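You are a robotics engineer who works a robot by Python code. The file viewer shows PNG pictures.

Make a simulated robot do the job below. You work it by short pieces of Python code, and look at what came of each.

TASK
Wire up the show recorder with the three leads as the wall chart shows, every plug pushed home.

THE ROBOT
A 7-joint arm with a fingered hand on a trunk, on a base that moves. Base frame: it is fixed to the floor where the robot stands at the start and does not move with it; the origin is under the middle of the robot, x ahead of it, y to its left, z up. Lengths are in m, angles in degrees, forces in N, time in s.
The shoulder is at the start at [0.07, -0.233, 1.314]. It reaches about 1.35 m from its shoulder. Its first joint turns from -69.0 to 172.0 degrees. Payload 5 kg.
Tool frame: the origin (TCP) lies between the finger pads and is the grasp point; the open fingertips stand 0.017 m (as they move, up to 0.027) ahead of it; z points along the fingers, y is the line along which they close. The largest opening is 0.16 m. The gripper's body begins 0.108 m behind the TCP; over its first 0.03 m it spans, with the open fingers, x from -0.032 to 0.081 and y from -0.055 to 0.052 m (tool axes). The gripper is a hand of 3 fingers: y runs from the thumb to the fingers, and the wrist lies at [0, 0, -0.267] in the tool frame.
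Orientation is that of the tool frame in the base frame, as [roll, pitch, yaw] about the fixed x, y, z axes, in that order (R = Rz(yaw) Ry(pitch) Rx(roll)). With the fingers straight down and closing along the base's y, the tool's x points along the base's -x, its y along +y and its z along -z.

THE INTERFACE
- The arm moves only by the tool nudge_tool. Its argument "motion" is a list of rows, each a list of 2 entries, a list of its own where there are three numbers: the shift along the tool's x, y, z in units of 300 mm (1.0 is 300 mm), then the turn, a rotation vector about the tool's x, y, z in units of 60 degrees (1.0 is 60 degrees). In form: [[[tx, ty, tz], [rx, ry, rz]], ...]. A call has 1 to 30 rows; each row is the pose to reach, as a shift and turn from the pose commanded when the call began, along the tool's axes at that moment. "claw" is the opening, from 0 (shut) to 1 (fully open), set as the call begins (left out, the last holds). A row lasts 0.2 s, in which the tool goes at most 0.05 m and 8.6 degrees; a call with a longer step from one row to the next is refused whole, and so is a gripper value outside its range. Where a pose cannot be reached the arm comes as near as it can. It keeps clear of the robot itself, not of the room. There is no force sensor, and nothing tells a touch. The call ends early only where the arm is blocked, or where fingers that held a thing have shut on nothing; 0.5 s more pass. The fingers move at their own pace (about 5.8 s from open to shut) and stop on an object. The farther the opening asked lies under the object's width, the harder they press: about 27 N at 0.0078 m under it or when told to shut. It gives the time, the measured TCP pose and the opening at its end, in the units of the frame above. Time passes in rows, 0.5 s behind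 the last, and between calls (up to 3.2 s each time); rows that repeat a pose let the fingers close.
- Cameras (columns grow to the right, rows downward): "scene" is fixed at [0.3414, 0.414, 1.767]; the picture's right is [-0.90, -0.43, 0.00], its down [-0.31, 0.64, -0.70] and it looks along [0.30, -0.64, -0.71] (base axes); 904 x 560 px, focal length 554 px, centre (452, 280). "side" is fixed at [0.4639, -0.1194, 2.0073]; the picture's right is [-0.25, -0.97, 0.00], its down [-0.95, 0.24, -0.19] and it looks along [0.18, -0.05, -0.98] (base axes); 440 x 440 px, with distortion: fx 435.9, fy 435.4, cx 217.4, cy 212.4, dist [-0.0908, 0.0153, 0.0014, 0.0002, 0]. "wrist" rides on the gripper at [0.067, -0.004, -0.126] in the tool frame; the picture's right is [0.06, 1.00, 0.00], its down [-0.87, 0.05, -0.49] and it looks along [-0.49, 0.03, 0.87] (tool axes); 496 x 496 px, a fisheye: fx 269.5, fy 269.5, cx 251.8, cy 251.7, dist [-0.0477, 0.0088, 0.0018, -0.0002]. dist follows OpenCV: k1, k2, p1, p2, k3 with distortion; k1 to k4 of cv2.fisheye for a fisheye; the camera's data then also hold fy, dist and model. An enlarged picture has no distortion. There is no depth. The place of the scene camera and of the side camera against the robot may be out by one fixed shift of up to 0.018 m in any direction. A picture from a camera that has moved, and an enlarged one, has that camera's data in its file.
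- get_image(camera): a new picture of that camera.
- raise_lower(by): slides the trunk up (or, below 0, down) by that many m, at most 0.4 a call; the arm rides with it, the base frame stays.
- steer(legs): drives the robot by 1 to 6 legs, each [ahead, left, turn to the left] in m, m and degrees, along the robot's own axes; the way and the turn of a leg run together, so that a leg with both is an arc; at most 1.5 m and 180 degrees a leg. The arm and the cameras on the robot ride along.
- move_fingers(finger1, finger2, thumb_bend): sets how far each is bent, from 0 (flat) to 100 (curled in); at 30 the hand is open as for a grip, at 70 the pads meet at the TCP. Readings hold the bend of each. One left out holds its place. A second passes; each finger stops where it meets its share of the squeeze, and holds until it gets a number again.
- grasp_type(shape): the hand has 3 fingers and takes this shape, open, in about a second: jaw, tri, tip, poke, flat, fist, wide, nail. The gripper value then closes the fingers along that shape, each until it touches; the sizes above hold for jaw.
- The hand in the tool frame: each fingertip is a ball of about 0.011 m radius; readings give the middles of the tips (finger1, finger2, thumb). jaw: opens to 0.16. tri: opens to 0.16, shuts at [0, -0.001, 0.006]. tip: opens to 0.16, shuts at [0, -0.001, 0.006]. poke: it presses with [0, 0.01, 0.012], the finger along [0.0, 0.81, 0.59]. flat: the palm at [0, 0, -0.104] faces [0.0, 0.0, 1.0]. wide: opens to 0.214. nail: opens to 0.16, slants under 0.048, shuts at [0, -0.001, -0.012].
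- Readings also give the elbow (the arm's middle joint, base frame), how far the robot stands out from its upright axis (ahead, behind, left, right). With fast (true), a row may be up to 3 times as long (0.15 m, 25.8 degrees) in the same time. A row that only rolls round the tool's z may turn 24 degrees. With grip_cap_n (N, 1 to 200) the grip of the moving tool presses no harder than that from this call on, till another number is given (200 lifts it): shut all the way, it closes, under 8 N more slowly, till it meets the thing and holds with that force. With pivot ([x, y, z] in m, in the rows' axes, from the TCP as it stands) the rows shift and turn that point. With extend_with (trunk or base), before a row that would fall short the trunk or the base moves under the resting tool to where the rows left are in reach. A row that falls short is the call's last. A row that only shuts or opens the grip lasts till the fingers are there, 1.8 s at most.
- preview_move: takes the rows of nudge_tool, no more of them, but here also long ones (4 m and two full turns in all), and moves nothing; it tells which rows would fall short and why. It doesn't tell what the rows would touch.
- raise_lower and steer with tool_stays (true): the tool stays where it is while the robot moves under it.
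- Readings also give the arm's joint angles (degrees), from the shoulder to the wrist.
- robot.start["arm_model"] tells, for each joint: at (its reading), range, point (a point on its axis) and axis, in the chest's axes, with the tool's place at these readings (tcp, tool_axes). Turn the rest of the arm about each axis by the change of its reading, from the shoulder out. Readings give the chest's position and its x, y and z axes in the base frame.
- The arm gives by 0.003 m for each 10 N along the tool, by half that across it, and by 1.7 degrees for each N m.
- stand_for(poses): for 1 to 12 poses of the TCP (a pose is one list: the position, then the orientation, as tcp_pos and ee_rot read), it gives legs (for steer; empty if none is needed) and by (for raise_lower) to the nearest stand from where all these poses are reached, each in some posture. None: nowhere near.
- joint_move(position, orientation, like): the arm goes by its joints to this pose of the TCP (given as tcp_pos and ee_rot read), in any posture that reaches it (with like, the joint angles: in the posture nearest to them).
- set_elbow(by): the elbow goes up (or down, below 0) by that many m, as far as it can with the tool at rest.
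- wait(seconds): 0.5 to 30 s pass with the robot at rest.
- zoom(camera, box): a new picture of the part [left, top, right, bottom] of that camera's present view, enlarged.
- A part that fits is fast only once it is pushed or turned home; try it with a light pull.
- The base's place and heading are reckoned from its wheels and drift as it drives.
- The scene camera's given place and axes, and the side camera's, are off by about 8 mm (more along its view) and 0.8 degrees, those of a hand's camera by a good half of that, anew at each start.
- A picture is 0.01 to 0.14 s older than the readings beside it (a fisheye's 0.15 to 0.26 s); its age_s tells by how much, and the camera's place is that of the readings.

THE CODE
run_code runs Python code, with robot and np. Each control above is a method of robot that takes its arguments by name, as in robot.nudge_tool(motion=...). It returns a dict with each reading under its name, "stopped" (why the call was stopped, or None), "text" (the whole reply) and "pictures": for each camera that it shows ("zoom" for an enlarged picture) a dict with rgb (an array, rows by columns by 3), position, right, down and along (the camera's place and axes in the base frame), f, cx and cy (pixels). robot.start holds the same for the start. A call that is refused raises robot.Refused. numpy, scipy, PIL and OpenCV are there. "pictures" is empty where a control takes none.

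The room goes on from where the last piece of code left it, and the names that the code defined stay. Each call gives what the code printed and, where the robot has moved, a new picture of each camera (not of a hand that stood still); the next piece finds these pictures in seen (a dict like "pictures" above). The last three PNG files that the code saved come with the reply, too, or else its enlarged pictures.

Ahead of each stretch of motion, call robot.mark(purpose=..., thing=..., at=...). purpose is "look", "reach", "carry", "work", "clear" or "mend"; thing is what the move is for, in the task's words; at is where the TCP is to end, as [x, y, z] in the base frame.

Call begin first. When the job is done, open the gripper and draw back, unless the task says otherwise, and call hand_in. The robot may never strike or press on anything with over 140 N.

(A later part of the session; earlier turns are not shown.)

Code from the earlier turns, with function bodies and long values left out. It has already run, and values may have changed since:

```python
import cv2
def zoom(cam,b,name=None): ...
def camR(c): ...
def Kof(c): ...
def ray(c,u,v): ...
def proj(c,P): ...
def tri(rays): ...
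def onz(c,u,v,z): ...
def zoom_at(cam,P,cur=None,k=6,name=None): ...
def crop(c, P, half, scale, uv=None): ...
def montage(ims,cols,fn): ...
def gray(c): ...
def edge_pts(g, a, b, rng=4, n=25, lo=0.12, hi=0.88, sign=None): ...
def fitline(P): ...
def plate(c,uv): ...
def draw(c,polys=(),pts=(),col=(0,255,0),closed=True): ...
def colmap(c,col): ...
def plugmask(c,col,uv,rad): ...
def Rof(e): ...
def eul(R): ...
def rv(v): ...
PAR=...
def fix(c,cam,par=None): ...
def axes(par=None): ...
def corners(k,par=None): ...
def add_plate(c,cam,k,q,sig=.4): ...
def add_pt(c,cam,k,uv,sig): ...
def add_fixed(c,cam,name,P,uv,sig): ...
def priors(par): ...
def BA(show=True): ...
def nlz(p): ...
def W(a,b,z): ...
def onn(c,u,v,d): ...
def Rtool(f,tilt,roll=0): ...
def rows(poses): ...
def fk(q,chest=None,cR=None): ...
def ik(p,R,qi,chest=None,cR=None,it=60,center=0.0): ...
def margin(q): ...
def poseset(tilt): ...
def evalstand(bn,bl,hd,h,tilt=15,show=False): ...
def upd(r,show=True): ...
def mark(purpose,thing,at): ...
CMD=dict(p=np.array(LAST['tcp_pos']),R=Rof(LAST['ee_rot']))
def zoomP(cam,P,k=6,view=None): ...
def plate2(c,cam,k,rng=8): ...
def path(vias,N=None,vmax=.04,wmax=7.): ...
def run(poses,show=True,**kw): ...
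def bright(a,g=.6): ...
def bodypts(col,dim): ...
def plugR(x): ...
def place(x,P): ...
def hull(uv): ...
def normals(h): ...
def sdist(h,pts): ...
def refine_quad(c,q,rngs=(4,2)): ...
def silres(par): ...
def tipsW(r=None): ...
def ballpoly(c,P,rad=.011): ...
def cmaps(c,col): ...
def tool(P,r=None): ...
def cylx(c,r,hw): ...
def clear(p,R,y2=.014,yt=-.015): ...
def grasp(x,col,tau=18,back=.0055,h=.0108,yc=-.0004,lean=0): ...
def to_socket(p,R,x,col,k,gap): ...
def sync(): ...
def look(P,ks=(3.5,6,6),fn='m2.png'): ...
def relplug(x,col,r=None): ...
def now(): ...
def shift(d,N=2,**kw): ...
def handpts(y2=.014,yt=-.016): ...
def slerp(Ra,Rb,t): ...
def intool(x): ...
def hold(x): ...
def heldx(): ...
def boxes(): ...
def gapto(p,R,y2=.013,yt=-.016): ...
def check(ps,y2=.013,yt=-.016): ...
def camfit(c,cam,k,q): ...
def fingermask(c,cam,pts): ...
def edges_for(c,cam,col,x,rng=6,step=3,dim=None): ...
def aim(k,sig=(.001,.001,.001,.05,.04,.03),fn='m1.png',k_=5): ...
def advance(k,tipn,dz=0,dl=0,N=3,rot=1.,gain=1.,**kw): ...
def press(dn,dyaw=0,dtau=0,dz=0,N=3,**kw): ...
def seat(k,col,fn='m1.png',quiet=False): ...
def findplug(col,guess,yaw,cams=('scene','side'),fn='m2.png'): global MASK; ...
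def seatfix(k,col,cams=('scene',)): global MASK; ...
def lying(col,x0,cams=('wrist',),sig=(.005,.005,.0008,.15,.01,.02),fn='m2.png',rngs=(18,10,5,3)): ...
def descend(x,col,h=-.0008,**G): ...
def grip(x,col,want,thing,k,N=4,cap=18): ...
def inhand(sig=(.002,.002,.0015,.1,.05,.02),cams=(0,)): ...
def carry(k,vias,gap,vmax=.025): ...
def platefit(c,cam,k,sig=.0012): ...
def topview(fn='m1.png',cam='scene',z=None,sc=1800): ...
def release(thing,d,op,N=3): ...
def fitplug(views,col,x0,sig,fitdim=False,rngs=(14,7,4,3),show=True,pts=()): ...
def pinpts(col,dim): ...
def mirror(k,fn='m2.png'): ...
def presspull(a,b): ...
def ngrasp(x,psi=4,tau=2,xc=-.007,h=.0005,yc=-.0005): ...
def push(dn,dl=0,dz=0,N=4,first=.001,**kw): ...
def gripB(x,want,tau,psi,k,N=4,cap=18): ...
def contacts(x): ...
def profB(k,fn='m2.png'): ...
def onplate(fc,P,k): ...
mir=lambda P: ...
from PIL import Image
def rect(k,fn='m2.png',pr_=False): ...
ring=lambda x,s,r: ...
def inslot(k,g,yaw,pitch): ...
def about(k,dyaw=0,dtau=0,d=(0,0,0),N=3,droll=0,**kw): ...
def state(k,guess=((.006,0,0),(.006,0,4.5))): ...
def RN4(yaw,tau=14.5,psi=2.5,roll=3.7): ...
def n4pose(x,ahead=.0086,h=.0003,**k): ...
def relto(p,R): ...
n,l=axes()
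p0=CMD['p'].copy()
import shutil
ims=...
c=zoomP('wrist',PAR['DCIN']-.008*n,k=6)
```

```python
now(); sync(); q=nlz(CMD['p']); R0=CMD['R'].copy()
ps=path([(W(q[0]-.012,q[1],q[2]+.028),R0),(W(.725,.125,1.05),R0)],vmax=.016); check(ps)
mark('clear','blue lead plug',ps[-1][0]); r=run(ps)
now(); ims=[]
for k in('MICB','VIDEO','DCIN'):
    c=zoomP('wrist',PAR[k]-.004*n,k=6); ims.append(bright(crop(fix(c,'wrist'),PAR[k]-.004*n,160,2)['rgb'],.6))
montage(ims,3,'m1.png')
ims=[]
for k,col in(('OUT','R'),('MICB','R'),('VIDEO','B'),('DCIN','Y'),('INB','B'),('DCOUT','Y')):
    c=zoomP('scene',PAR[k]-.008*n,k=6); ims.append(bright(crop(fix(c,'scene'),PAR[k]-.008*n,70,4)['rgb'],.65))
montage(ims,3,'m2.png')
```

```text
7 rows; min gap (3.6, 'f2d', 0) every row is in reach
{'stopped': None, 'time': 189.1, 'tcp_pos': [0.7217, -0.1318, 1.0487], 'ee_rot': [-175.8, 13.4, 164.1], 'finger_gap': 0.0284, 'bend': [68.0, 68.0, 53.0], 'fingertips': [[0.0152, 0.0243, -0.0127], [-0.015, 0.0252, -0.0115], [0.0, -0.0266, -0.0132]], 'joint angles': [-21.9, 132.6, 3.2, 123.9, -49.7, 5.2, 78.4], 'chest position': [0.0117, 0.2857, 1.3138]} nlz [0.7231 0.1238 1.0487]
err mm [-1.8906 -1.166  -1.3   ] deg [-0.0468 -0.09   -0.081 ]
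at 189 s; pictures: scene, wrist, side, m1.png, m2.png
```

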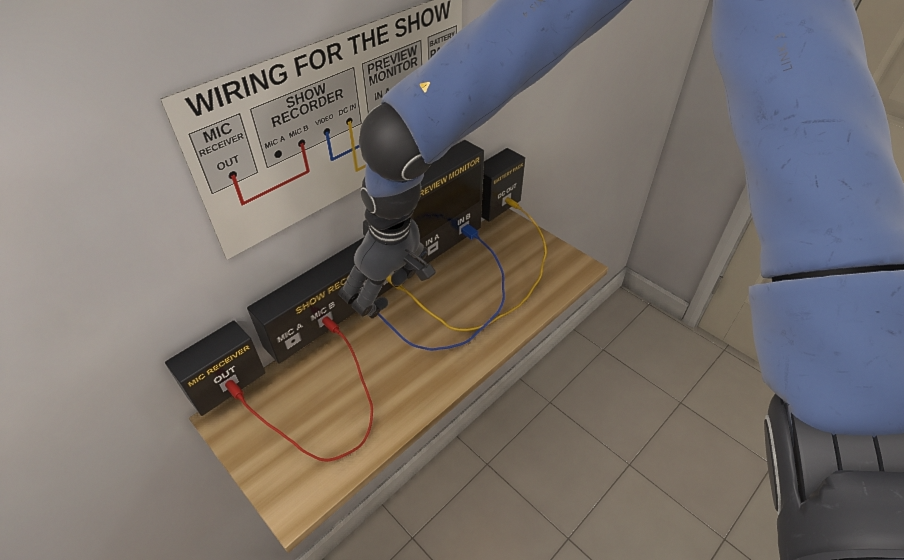

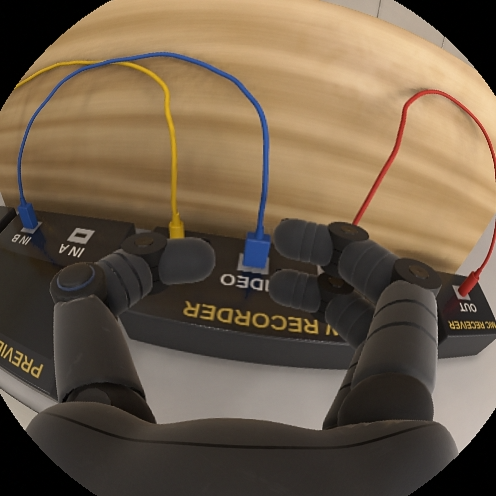

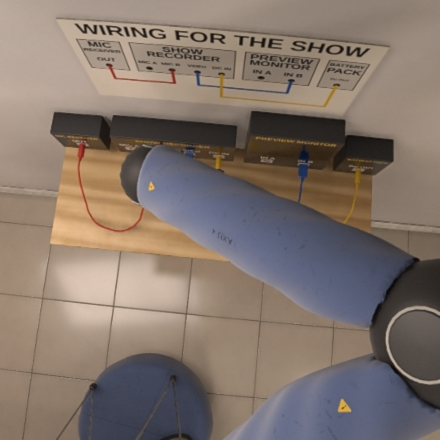

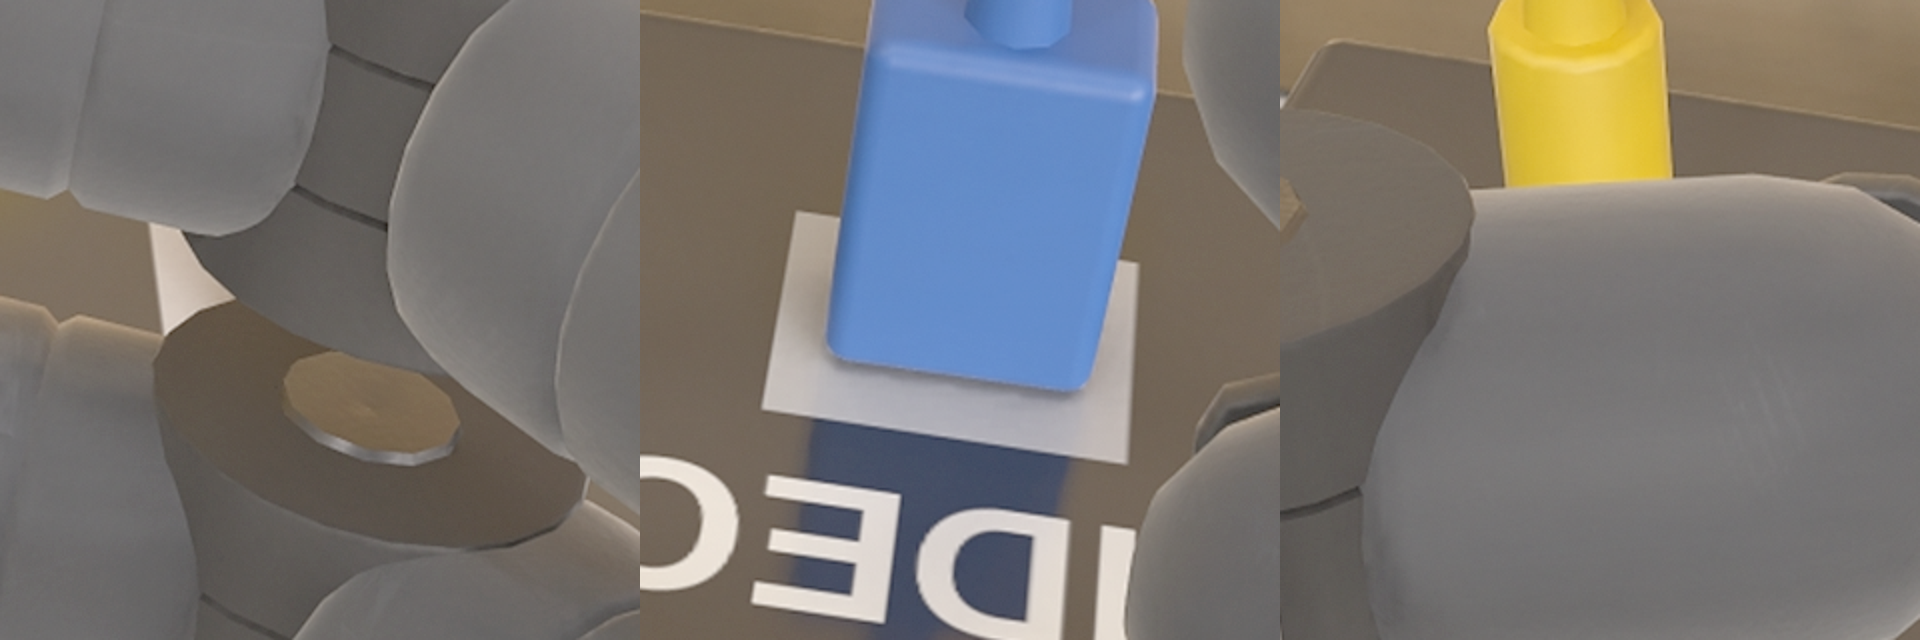

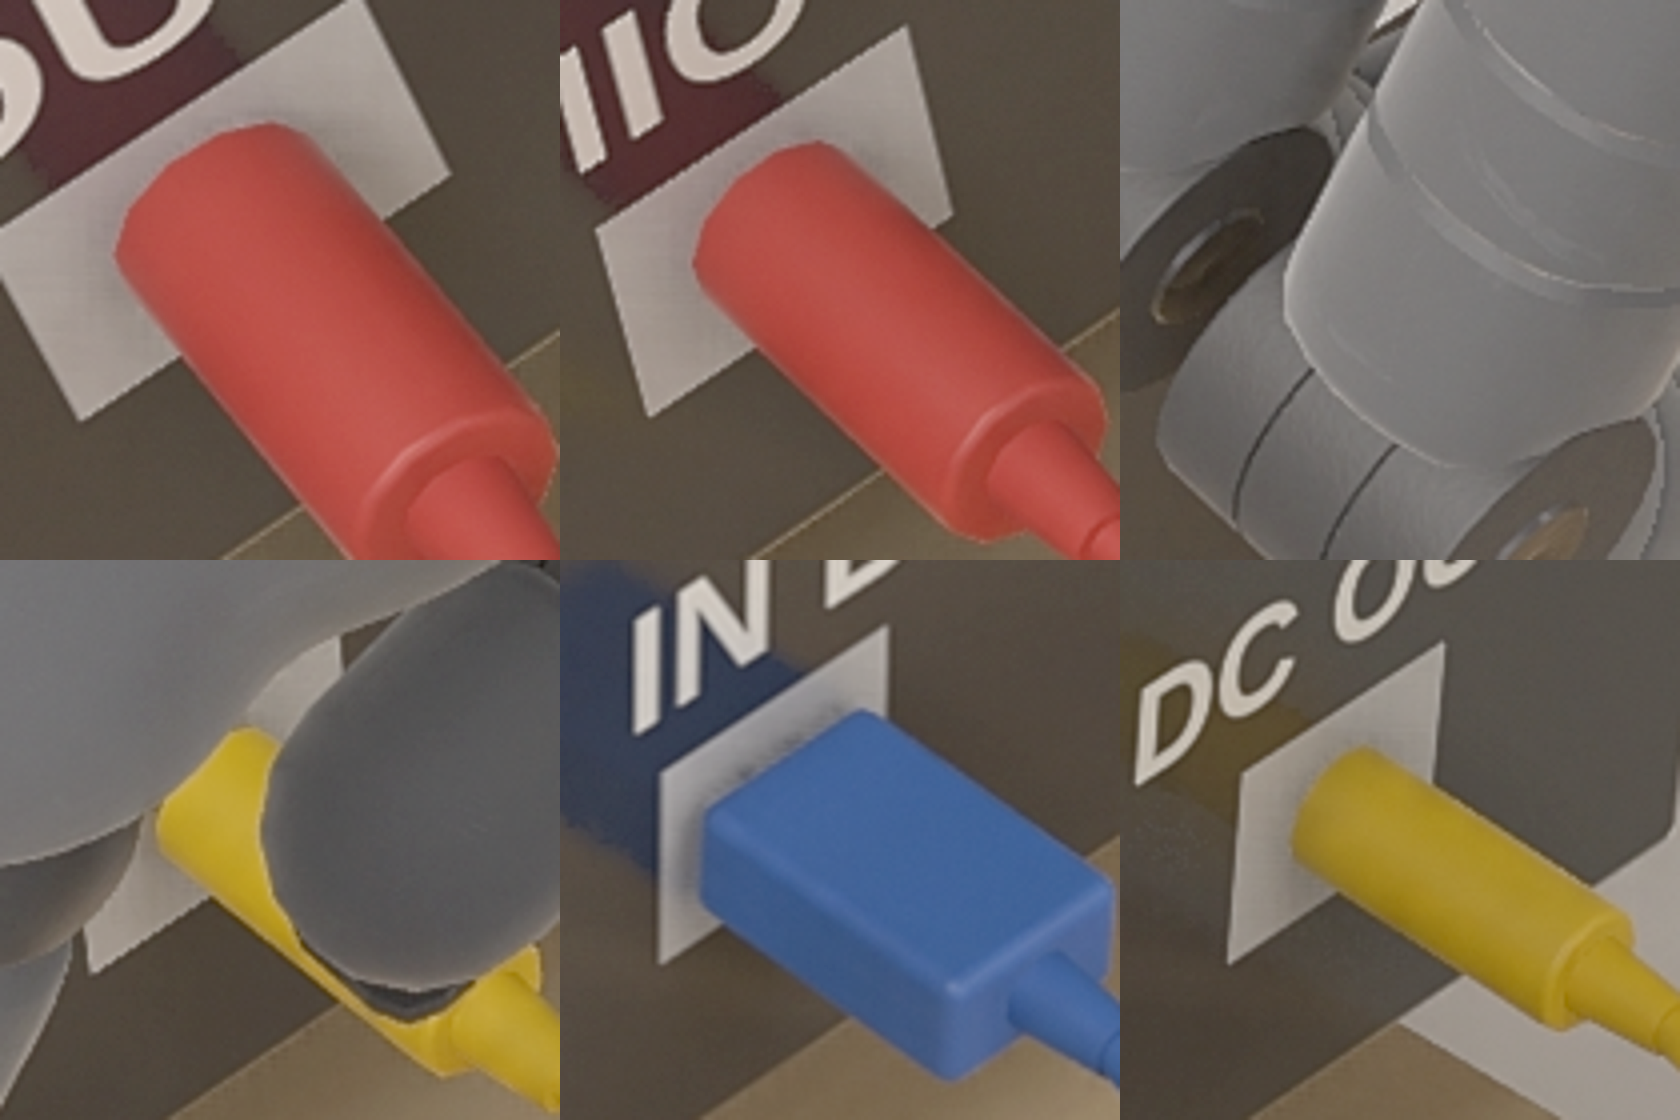

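```python
ps=path([(W(.66,.06,1.11),CMD['R']),(W(.56,-.10,1.16),CMD['R'])],vmax=.026); check(ps)
mark('clear','show recorder',ps[-1][0]); r=run(ps,claw=1,grip_cap_n=200)
ims=[]
for k,col in(('OUT','R'),('MICB','R'),('VIDEO','B'),('DCIN','Y'),('INB','B'),('DCOUT','Y')): seatfix(k,col,('scene','side'))
now()
for cam,hf,sc in(('scene',80,3),('side',80,3)):
  ims=[]
  for k in('OUT','MICB','VIDEO','DCIN','INB','DCOUT'):
    c=zoomP(cam,PAR[k]-.008*n,k=6); ims.append(bright(crop(fix(c,cam),PAR[k]-.008*n,hf,sc)['rgb'],.65))
  montage(ims,3,'m1.png' if cam=='scene' else 'm2.png')
z=robot.zoom(camera='side',box=[30,0,410,290])['pictures']['zoom']; Image.fromarray(cv2.resize(z['rgb'],None,fx=2.5,fy=2.5,interpolation=cv2.INTER_CUBIC)).save('m0.png')
```

```text
16 rows; min gap (57.7, 'f2d', 0) every row is in reach
{'stopped': None, 'time': 192.8, 'tcp_pos': [0.4891, -0.2849, 1.1579], 'ee_rot': [-175.8, 13.6, 164.1], 'finger_gap': 0.1594, 'bend': [30.0, 30.0, 30.0], 'fingertips': [[0.0143, 0.09, 0.0055], [-0.0153, 0.0908, 0.0059], [0.0003, -0.092, 0.005]], 'joint angles': [32.8, 133.7, -35.4, 137.6, -61.4, 13.4, 57.2], 'chest position': [0.0094, 0.2846, 1.3137]} nlz [ 0.5572 -0.0998  1.1579]
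err mm [-2.8372  0.2181 -2.1   ] deg [-0.1014 -0.2824 -0.081 ]
OUT face - socket mm [-0.18  0.21 -0.2 ] yaw pitch roll [-0.2  0.2  0.3]
MICB face - socket mm [-0.05  0.19 -0.1 ] yaw pitch roll [-0.4  0.2  0.1]
VIDEO face - socket mm [-0.48  0.31  0.2 ] yaw pitch roll [0.  1.6 1. ]
DCIN face - socket mm [-0.74  0.05 -0.13] yaw pitch roll [0.6 1.7 0. ]
INB face - socket mm [-0.69  0.35 -0.06] yaw pitch roll [-0.7  2.1 -1.4]
DCOUT face - socket mm [-0.52  0.32  0.  ] yaw pitch roll [-1.7  1.7 -0.2]
at 193 s; pictures: scene, wrist, side, m1.png, m2.png, m0.png
```

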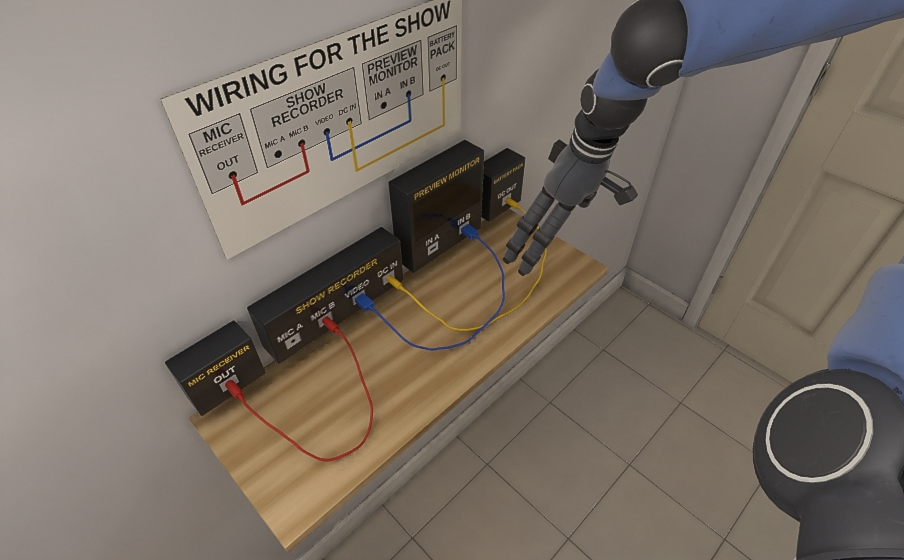

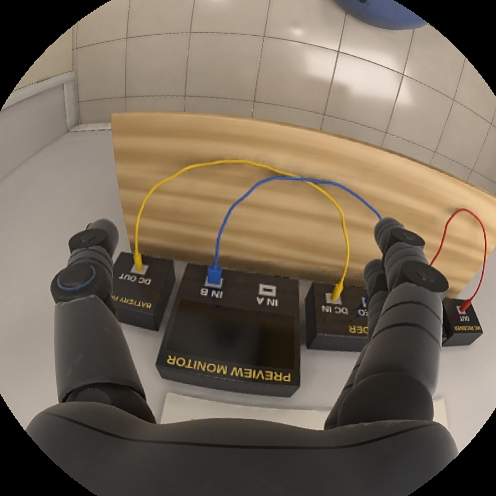

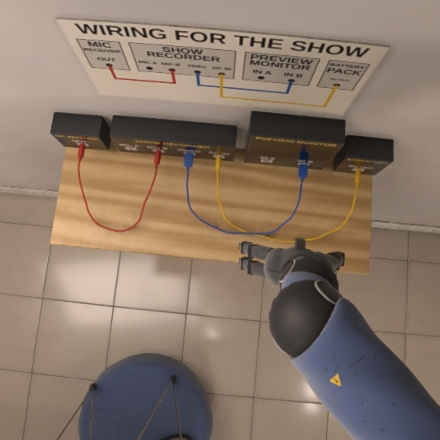

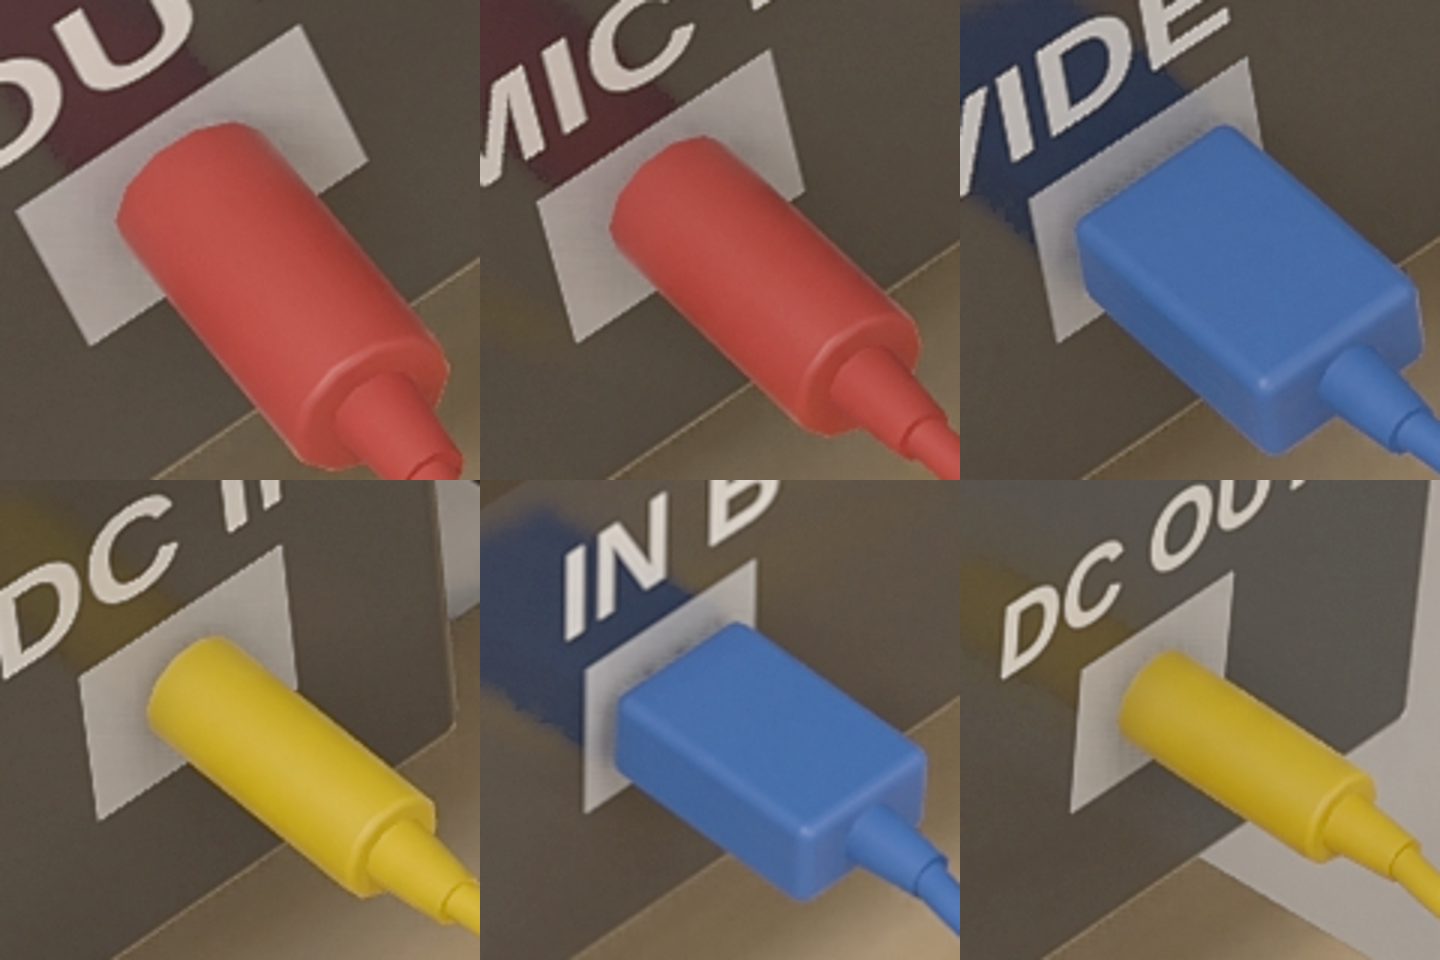

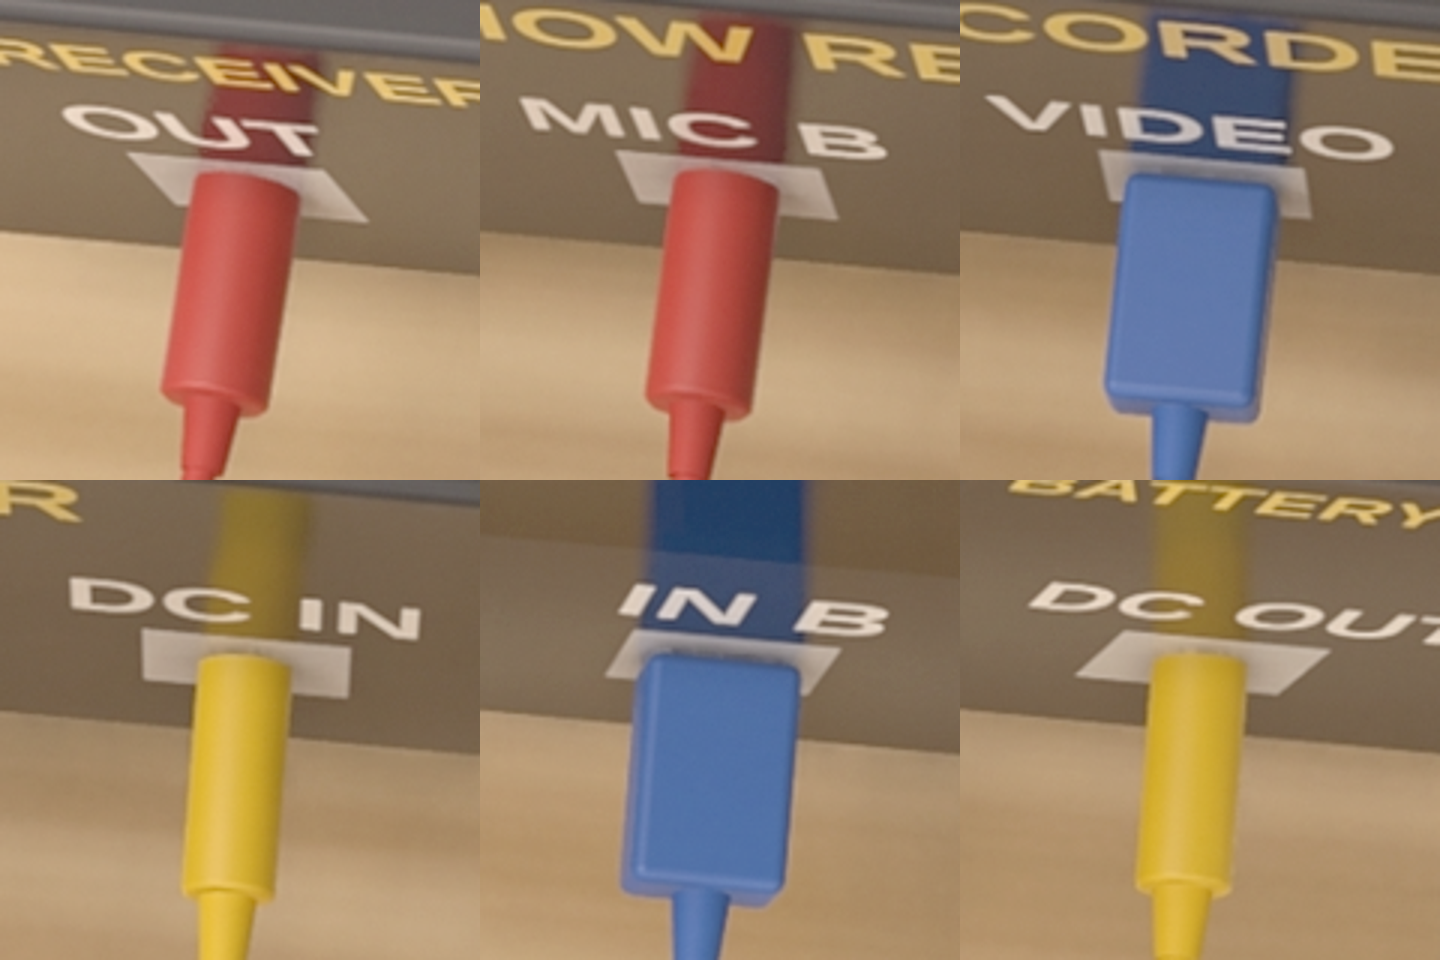

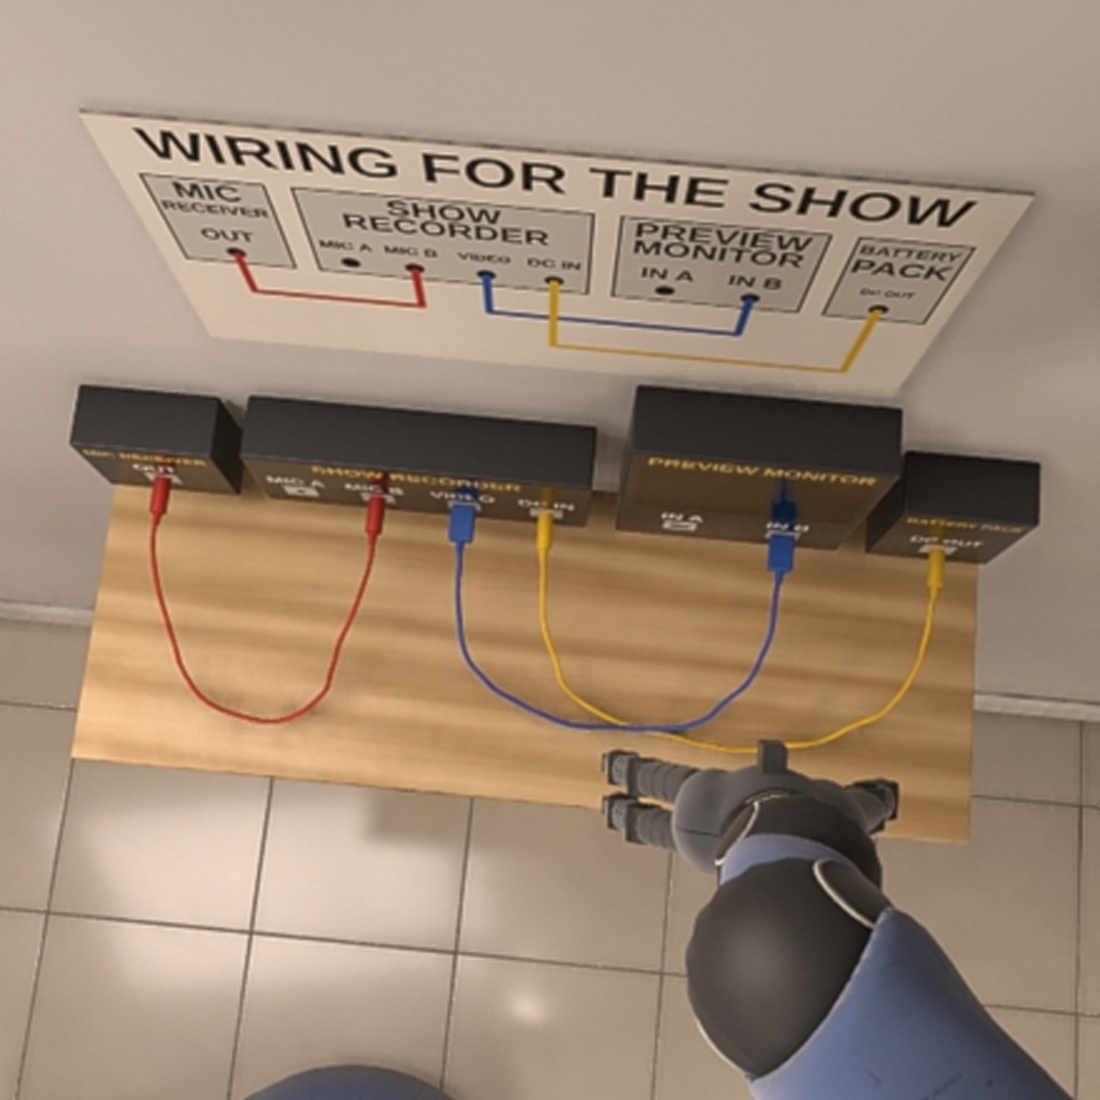

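Request:
hand_in()

```text
Handed in.
```

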